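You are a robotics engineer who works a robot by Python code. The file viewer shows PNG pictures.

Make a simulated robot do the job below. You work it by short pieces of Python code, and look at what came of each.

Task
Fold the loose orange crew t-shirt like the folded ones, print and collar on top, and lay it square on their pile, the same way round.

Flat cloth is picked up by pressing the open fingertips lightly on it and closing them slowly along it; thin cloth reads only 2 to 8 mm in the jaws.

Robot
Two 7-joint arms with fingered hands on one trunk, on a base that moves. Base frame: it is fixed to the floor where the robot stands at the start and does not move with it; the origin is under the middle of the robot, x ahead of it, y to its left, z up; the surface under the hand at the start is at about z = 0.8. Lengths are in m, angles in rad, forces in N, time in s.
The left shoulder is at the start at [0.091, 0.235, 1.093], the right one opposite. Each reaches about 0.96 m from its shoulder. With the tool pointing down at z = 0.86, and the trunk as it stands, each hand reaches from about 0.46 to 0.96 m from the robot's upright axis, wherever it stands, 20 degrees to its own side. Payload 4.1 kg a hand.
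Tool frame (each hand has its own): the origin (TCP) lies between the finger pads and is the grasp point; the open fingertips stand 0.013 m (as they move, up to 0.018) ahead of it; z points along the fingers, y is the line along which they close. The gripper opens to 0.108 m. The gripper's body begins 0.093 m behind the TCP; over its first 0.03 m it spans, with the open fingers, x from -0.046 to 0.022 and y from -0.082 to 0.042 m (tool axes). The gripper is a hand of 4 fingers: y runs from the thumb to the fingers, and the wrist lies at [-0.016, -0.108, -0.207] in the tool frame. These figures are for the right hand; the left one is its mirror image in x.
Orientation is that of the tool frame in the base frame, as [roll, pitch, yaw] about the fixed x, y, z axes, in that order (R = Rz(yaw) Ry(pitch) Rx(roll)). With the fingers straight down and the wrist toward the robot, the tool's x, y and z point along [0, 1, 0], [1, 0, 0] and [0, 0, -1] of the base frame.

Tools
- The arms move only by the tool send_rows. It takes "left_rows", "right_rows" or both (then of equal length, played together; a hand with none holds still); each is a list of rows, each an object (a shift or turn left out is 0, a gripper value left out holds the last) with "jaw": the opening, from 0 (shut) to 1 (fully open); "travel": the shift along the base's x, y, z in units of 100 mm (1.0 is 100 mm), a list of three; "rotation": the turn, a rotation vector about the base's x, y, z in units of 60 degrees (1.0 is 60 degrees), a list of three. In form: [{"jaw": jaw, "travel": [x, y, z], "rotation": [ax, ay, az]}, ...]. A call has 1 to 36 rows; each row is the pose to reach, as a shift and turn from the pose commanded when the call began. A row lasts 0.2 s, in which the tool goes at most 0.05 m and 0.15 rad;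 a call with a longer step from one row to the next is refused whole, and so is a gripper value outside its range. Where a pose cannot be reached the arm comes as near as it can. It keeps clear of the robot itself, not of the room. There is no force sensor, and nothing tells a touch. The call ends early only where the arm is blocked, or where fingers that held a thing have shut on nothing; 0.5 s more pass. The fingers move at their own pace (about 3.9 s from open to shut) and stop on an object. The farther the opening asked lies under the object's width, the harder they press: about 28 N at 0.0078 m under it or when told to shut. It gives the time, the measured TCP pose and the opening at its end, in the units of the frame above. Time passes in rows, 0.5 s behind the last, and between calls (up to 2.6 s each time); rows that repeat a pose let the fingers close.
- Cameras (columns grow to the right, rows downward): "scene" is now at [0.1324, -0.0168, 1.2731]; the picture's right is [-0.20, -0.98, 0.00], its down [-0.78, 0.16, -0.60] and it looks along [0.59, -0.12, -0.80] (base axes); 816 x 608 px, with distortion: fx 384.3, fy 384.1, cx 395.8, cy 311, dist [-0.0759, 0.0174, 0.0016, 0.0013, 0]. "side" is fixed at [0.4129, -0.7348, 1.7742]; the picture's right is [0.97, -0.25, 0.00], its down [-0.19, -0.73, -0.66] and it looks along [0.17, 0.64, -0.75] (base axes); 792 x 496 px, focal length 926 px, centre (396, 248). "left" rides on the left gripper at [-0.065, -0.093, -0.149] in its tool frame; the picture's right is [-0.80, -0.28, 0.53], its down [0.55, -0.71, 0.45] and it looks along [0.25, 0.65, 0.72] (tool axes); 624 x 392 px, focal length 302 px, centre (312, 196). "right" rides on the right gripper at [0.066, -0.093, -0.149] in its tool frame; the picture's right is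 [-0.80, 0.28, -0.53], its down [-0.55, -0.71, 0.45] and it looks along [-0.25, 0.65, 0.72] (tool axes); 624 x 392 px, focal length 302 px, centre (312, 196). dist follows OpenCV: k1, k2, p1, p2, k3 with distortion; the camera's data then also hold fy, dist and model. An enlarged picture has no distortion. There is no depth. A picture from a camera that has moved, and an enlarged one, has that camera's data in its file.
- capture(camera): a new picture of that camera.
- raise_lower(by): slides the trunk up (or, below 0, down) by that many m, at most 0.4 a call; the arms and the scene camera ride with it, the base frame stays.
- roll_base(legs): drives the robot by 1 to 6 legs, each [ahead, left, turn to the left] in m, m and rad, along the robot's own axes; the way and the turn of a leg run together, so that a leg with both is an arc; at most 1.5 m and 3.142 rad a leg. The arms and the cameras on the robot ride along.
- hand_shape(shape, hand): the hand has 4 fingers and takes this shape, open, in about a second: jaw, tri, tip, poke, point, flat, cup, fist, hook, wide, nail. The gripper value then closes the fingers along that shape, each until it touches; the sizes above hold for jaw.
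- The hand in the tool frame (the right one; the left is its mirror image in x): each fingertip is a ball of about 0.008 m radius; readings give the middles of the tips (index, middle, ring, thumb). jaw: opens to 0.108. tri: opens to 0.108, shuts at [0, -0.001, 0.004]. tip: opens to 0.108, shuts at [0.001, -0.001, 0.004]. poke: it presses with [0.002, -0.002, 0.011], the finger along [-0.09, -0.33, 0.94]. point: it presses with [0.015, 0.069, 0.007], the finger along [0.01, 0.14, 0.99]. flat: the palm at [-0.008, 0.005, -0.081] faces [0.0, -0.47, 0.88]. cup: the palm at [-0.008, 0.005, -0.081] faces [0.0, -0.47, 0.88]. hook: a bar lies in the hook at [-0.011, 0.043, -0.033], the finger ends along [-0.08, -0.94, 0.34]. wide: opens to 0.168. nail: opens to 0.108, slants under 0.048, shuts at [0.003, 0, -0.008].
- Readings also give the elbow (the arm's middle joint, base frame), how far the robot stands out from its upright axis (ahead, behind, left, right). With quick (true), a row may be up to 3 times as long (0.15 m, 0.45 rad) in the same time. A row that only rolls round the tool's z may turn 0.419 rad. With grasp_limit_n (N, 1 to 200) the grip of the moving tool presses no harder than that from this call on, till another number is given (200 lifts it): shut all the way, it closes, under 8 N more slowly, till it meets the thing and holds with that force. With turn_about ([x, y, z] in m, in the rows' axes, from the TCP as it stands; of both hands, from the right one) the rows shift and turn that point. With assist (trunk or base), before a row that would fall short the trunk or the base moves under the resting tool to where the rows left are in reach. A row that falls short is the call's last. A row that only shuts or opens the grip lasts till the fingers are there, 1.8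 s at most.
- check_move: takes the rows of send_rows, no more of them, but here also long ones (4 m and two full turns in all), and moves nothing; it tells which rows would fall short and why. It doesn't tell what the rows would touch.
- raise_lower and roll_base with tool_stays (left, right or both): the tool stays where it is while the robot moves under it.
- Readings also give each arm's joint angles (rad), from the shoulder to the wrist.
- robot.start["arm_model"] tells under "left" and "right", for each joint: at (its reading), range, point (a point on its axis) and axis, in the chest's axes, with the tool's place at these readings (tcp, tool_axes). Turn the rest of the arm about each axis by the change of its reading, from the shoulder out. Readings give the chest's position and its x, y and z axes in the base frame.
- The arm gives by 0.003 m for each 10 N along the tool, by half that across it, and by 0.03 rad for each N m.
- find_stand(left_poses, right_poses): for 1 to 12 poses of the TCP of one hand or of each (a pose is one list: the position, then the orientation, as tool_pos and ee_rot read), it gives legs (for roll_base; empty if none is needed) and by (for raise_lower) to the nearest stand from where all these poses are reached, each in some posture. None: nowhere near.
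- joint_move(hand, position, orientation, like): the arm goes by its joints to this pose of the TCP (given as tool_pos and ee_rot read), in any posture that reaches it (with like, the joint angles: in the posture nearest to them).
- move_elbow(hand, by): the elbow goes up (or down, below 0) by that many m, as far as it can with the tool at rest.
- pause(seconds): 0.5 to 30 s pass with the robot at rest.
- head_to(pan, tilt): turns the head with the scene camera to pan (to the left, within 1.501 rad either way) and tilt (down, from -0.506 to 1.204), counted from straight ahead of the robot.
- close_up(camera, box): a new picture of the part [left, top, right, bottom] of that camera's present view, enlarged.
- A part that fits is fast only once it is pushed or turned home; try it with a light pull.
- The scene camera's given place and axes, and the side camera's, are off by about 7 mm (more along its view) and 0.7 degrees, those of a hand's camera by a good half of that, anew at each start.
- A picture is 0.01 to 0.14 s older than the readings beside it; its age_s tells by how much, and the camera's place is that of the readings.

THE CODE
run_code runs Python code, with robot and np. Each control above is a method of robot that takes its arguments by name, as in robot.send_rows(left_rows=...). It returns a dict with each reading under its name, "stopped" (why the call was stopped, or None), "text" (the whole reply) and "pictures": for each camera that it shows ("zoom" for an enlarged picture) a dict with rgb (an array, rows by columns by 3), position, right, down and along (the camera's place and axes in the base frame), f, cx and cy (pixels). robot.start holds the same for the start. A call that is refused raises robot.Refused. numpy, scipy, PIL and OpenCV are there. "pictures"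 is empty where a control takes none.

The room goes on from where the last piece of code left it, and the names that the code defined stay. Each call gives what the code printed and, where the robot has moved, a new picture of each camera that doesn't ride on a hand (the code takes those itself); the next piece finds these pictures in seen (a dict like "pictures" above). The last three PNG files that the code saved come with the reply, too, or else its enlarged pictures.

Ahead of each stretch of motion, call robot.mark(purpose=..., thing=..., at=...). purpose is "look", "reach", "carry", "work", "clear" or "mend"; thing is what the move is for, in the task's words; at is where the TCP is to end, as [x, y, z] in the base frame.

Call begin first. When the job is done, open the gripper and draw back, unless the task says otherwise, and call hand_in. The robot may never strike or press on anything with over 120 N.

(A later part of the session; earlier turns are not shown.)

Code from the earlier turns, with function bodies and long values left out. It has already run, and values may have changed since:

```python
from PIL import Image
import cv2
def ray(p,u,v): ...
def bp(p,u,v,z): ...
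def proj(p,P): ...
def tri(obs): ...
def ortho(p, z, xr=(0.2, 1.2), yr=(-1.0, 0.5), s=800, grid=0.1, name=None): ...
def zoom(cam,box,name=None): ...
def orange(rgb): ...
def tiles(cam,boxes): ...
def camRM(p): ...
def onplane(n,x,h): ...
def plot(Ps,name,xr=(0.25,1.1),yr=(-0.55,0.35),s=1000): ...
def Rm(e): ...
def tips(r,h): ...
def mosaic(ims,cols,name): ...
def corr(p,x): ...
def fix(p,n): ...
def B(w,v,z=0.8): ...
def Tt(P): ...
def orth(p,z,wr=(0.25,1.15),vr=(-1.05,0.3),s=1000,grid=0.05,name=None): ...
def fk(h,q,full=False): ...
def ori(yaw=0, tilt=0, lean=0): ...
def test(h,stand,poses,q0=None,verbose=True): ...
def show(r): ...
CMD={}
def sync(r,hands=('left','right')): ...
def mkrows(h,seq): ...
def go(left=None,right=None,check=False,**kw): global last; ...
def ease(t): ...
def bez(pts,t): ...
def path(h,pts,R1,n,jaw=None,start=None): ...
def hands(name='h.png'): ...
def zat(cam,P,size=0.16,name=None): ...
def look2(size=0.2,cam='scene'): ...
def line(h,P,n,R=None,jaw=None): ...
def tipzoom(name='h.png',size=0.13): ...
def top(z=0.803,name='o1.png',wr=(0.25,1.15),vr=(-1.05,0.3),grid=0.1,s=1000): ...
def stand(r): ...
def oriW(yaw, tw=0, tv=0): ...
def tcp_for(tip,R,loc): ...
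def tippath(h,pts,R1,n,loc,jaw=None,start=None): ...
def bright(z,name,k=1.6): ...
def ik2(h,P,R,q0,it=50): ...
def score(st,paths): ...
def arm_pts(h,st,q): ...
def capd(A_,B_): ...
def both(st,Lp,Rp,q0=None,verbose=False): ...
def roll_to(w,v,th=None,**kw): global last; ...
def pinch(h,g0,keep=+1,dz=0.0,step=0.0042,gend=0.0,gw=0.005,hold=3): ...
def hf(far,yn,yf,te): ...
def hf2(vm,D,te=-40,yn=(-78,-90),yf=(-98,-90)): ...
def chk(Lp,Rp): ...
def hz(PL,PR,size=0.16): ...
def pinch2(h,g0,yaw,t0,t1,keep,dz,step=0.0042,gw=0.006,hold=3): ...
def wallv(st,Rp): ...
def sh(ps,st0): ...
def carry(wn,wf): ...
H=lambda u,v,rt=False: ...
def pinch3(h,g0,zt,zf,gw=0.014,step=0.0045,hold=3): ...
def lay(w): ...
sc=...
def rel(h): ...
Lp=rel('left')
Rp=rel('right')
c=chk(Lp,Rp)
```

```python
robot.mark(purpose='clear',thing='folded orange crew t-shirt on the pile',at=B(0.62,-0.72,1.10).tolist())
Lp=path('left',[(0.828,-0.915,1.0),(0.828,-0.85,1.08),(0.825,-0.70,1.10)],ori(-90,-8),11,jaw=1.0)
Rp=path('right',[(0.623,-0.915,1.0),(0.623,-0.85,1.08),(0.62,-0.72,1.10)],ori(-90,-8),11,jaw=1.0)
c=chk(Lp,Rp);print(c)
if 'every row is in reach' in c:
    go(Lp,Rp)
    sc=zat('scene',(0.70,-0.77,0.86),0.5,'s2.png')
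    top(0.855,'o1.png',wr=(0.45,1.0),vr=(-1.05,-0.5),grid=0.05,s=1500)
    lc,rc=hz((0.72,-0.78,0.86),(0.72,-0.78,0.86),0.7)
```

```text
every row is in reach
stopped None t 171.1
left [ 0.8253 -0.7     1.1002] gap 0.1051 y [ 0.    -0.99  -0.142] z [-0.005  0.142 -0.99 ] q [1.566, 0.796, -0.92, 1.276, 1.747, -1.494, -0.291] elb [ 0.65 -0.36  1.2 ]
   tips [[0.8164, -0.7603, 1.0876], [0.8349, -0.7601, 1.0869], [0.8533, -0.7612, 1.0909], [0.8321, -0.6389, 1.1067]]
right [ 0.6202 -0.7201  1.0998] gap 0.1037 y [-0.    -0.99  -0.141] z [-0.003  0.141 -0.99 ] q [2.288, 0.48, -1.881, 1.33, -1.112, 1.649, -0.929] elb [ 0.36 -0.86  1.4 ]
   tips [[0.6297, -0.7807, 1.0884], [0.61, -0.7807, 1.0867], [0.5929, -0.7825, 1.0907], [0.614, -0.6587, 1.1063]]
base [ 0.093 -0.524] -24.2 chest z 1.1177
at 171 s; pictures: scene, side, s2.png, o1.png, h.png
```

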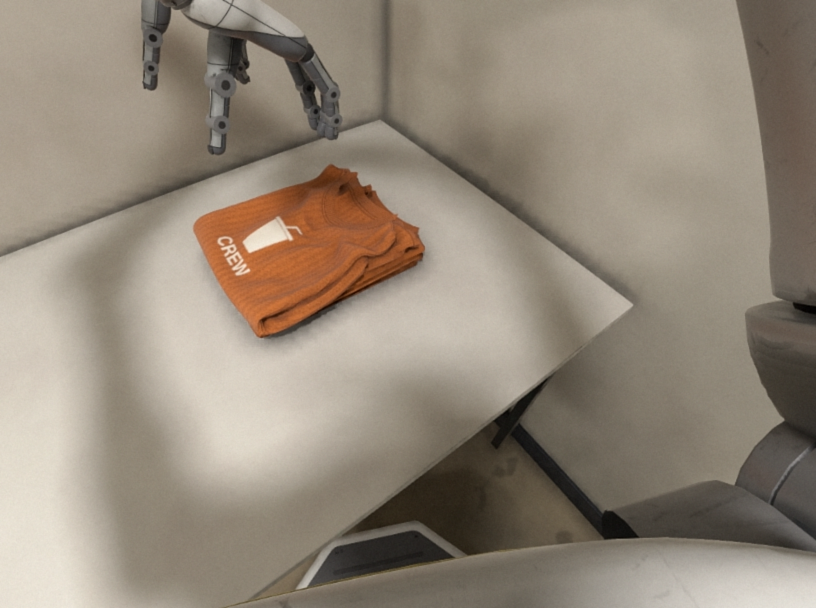

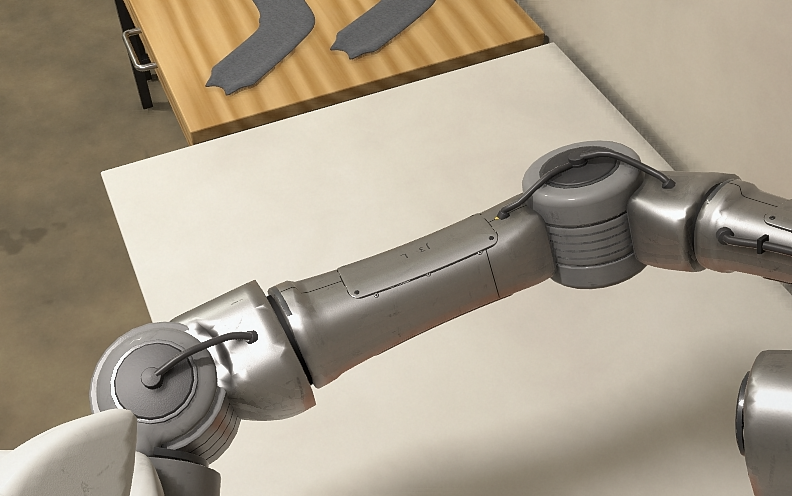

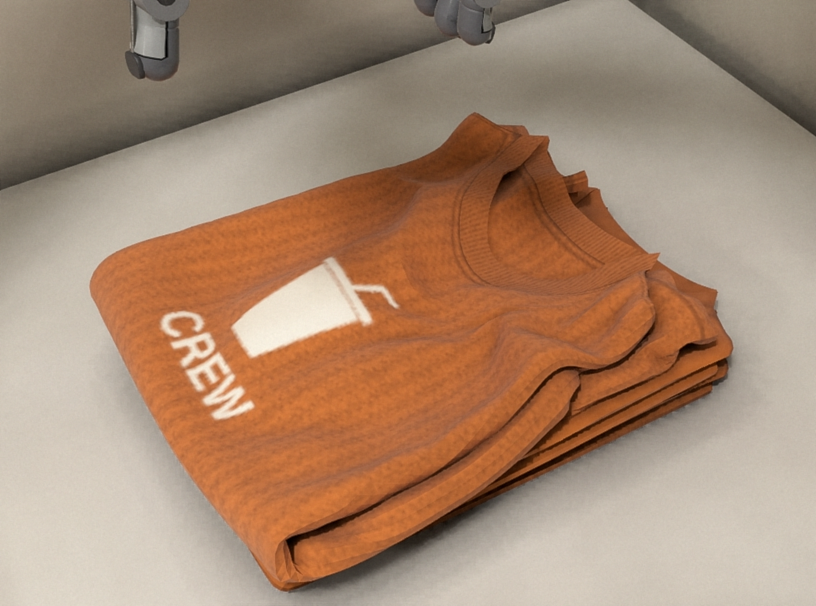

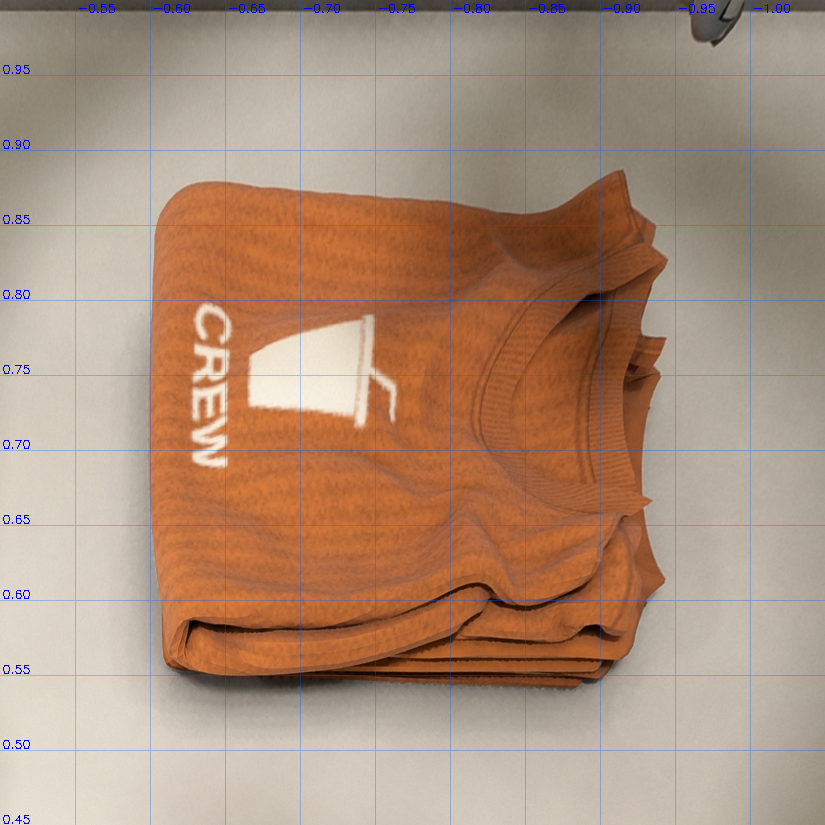

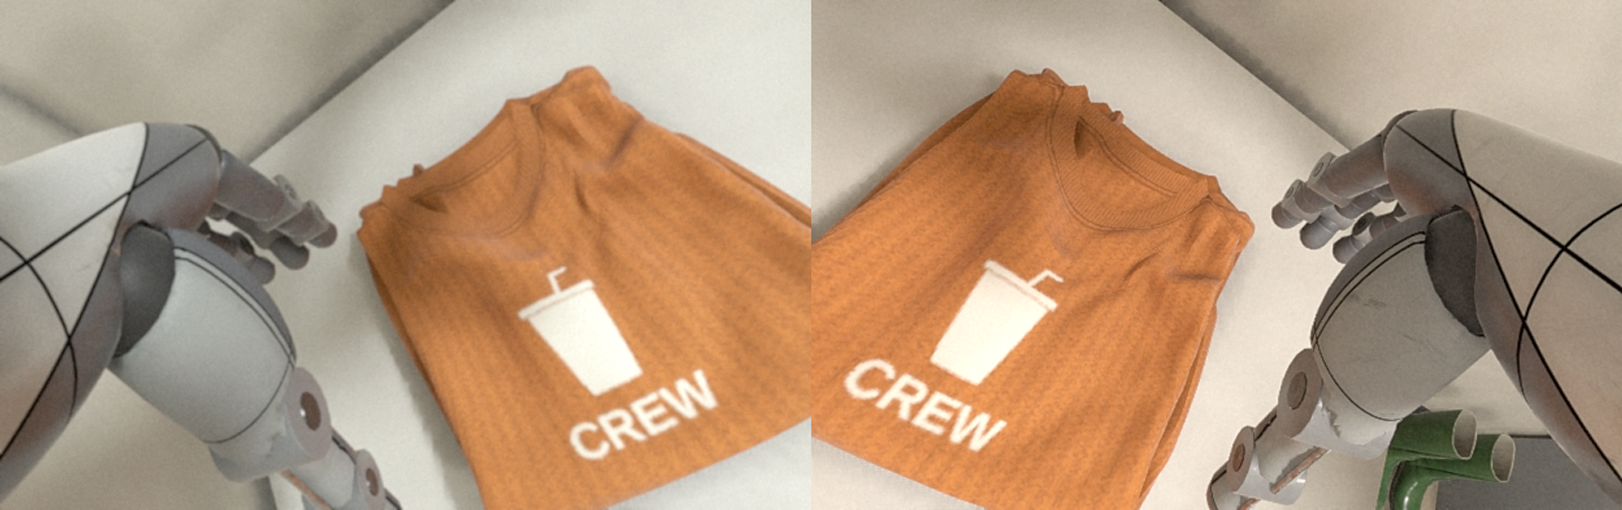

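```python
L0=fix(robot.capture(camera='left')['pictures']['left'],'left');R0c=fix(robot.capture(camera='right')['pictures']['right'],'right')
print(Tt(L0['position']),Tt(R0c['position']))
a=orth(L0,0.862,(0.5,0.95),(-1.0,-0.55),1700,None);b=orth(R0c,0.862,(0.5,0.95),(-1.0,-0.55),1700,None)
im=np.hstack([a,b]).copy()
for off in (0,a.shape[1]):
    pts=np.array([[(-0.55-v)*1700+off,(0.95-w)*1700] for w,v in [(0.578,-0.603),(0.858,-0.603),(0.858,-0.935),(0.578,-0.935)]]).astype(np.int32)
    cv2.polylines(im,[pts],True,(0,90,255),1)
Image.fromarray(im).save('o2.png')
s1=zat('scene',(0.60,-0.86,0.86),0.22,'s1.png');s2=zat('scene',(0.80,-0.88,0.86),0.22,'s2.png')
```

```text
[ 0.75921348 -0.6275146   1.26156734] [ 0.68626691 -0.6482292   1.25970113]
at 171 s; pictures: o2.png, s1.png, s2.png
```

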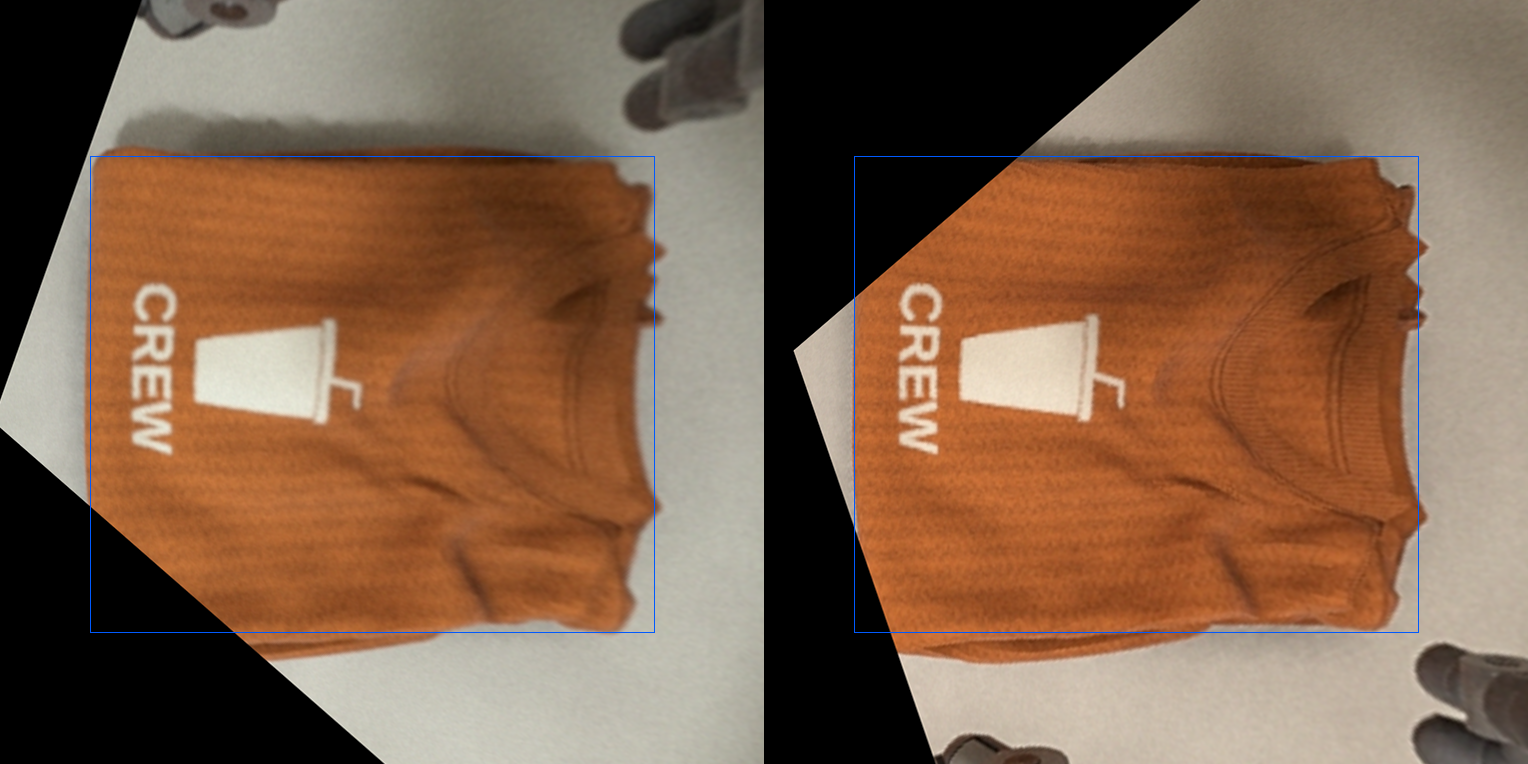

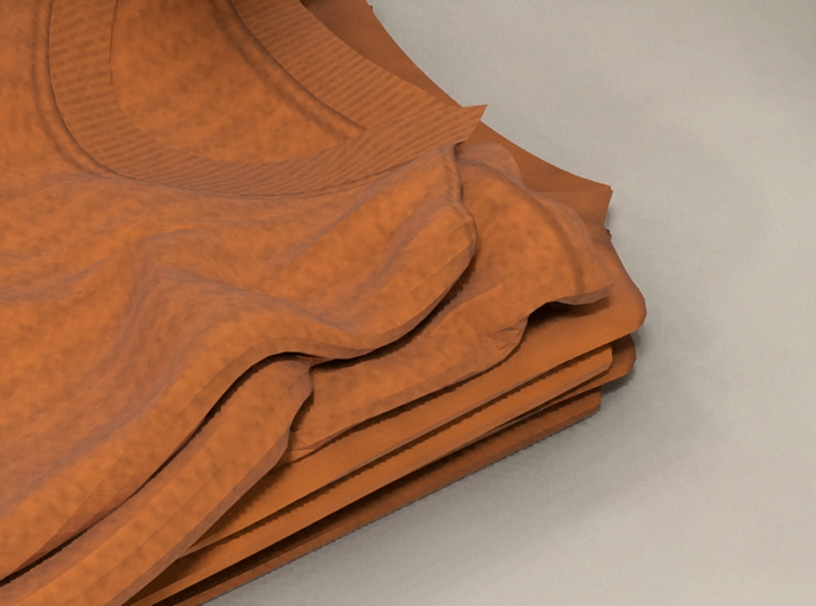

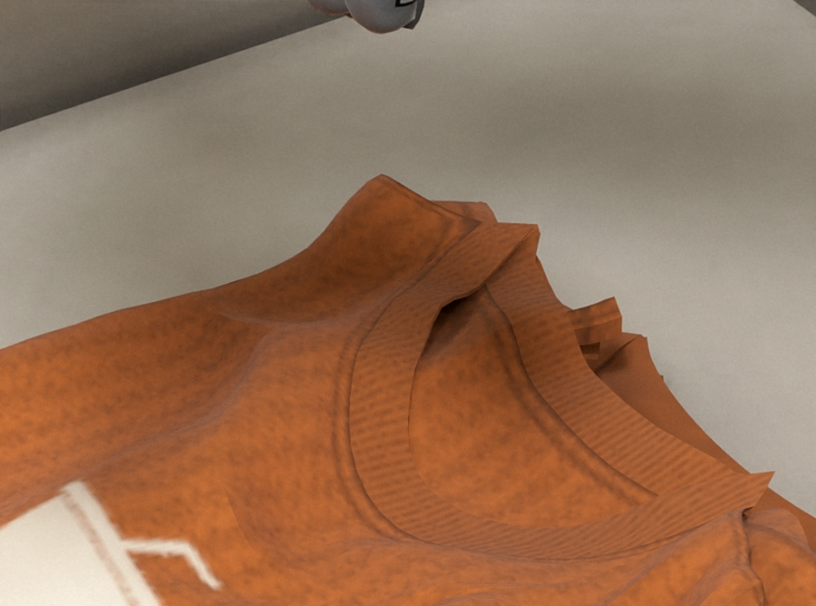

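```python
wr=(0.54,0.90);vr=(-0.97,-0.58);S=1500
def tiles(cam,cs,size):
    return [zat(cam,c,size) for c in cs]
cs=[(0.64,-0.69,0.86),(0.80,-0.69,0.86),(0.64,-0.86,0.86),(0.80,-0.86,0.86)]
TS=tiles('scene',cs,0.34);TL=tiles('left',cs,0.4);TR=tiles('right',cs,0.4)
def mos(T,z):
    acc=None
    for p in T:
        o=orth(p,z,wr,vr,S,None).astype(np.float32).mean(2)
        mk=dict(p);mk['rgb']=np.full_like(p['rgb'],255)
        m=(cv2.erode(orth(mk,z,wr,vr,S,None)[...,0],np.ones((5,5),np.uint8))>250).astype(np.float32)
        g=cv2.GaussianBlur(o*m,(0,0),1.2)/(cv2.GaussianBlur(m,(0,0),1.2)+1e-6)
        lo=cv2.GaussianBlur(o*m,(0,0),7)/(cv2.GaussianBlur(m,(0,0),7)+1e-6)
        hp=(g-lo)/(lo+10)*m
        if acc is None: acc=hp;cnt=m
        else: acc=acc+hp;cnt=cnt+m
    return acc/np.maximum(cnt,1)
zs=np.arange(0.83,0.915,0.0015);sc_=[]
def ncc(a,b,s=12):
    f=lambda x:cv2.GaussianBlur(x,(0,0),s)
    return f(a*b)/np.sqrt(f(a*a)*f(b*b)+1e-12)
for z in zs:
    a=mos(TS,z);b=mos(TL,z);c=mos(TR,z)
    sc_.append(ncc(a,b)+ncc(a,c)+ncc(b,c))
sc_=np.array(sc_);zb=zs[sc_.argmax(0)];cf=sc_.max(0)
print('      '+' '.join('%5.2f'%v for v in np.arange(-0.62,-0.93,-0.025)))
for w in np.arange(0.85,0.575,-0.025):
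    print('%.3f'%w,' '.join(('%5d'%round((zb[int((wr[1]-w)*S),int((vr[1]-v)*S)]-0.832)*1000)) if cf[int((wr[1]-w)*S),int((vr[1]-v)*S)]>1.0 else '    .' for v in np.arange(-0.62,-0.93,-0.025)))
im=cv2.applyColorMap(np.clip((zb-0.83)/0.07*255,0,255).astype(np.uint8),cv2.COLORMAP_JET)[...,::-1].copy();im[cf<1.0]=0
Image.fromarray(im).save('hm.png')
```

```text
-0.62 -0.65 -0.67 -0.70 -0.72 -0.75 -0.77 -0.80 -0.82 -0.85 -0.87 -0.90 -0.92
0.850     .     .     .    31    29    25    22    28    22    19    22    46    37
0.825     .     .    35    14    14    26    26    26    31    28    31    43    37
0.800    35    34    29    26    25    25    25    26     .    35     .    40    41
0.775    35    32    31    41    44    44    35     .    46    41    41    41     .
0.750    31    31    37    41    44    46    47    47    32     .    38    34     .
0.725    28    29    37    38    38    41    38    23    19    14    37    29    13
0.700    26    28    37    38    38    35    31    23    26    25    19    20    26
0.675    26    28    32    35    35    34    32    31    31    26    23    25    17
0.650    32    35    28    28    26    26    28    31    37    29    34    35     .
0.625     .    35    32    28    25    25    26    49    43    34    43    47     .
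0.600     .     .    34    41    40    40     .     .     .     .     .    44     .
at 171 s; pictures: hm.png
```

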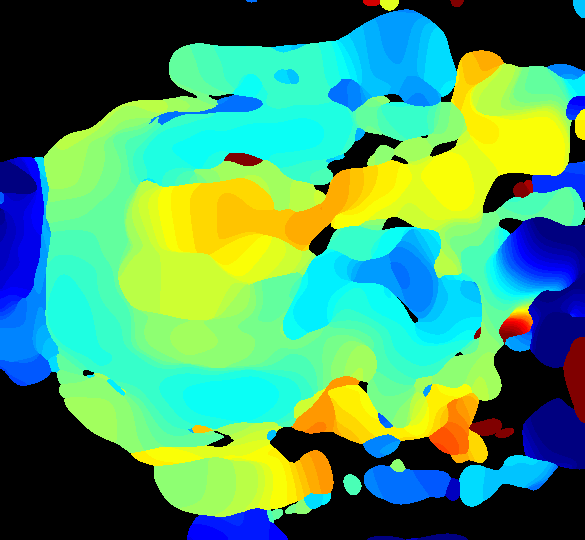

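Request:
hand_in()

```text
Handed in.
```

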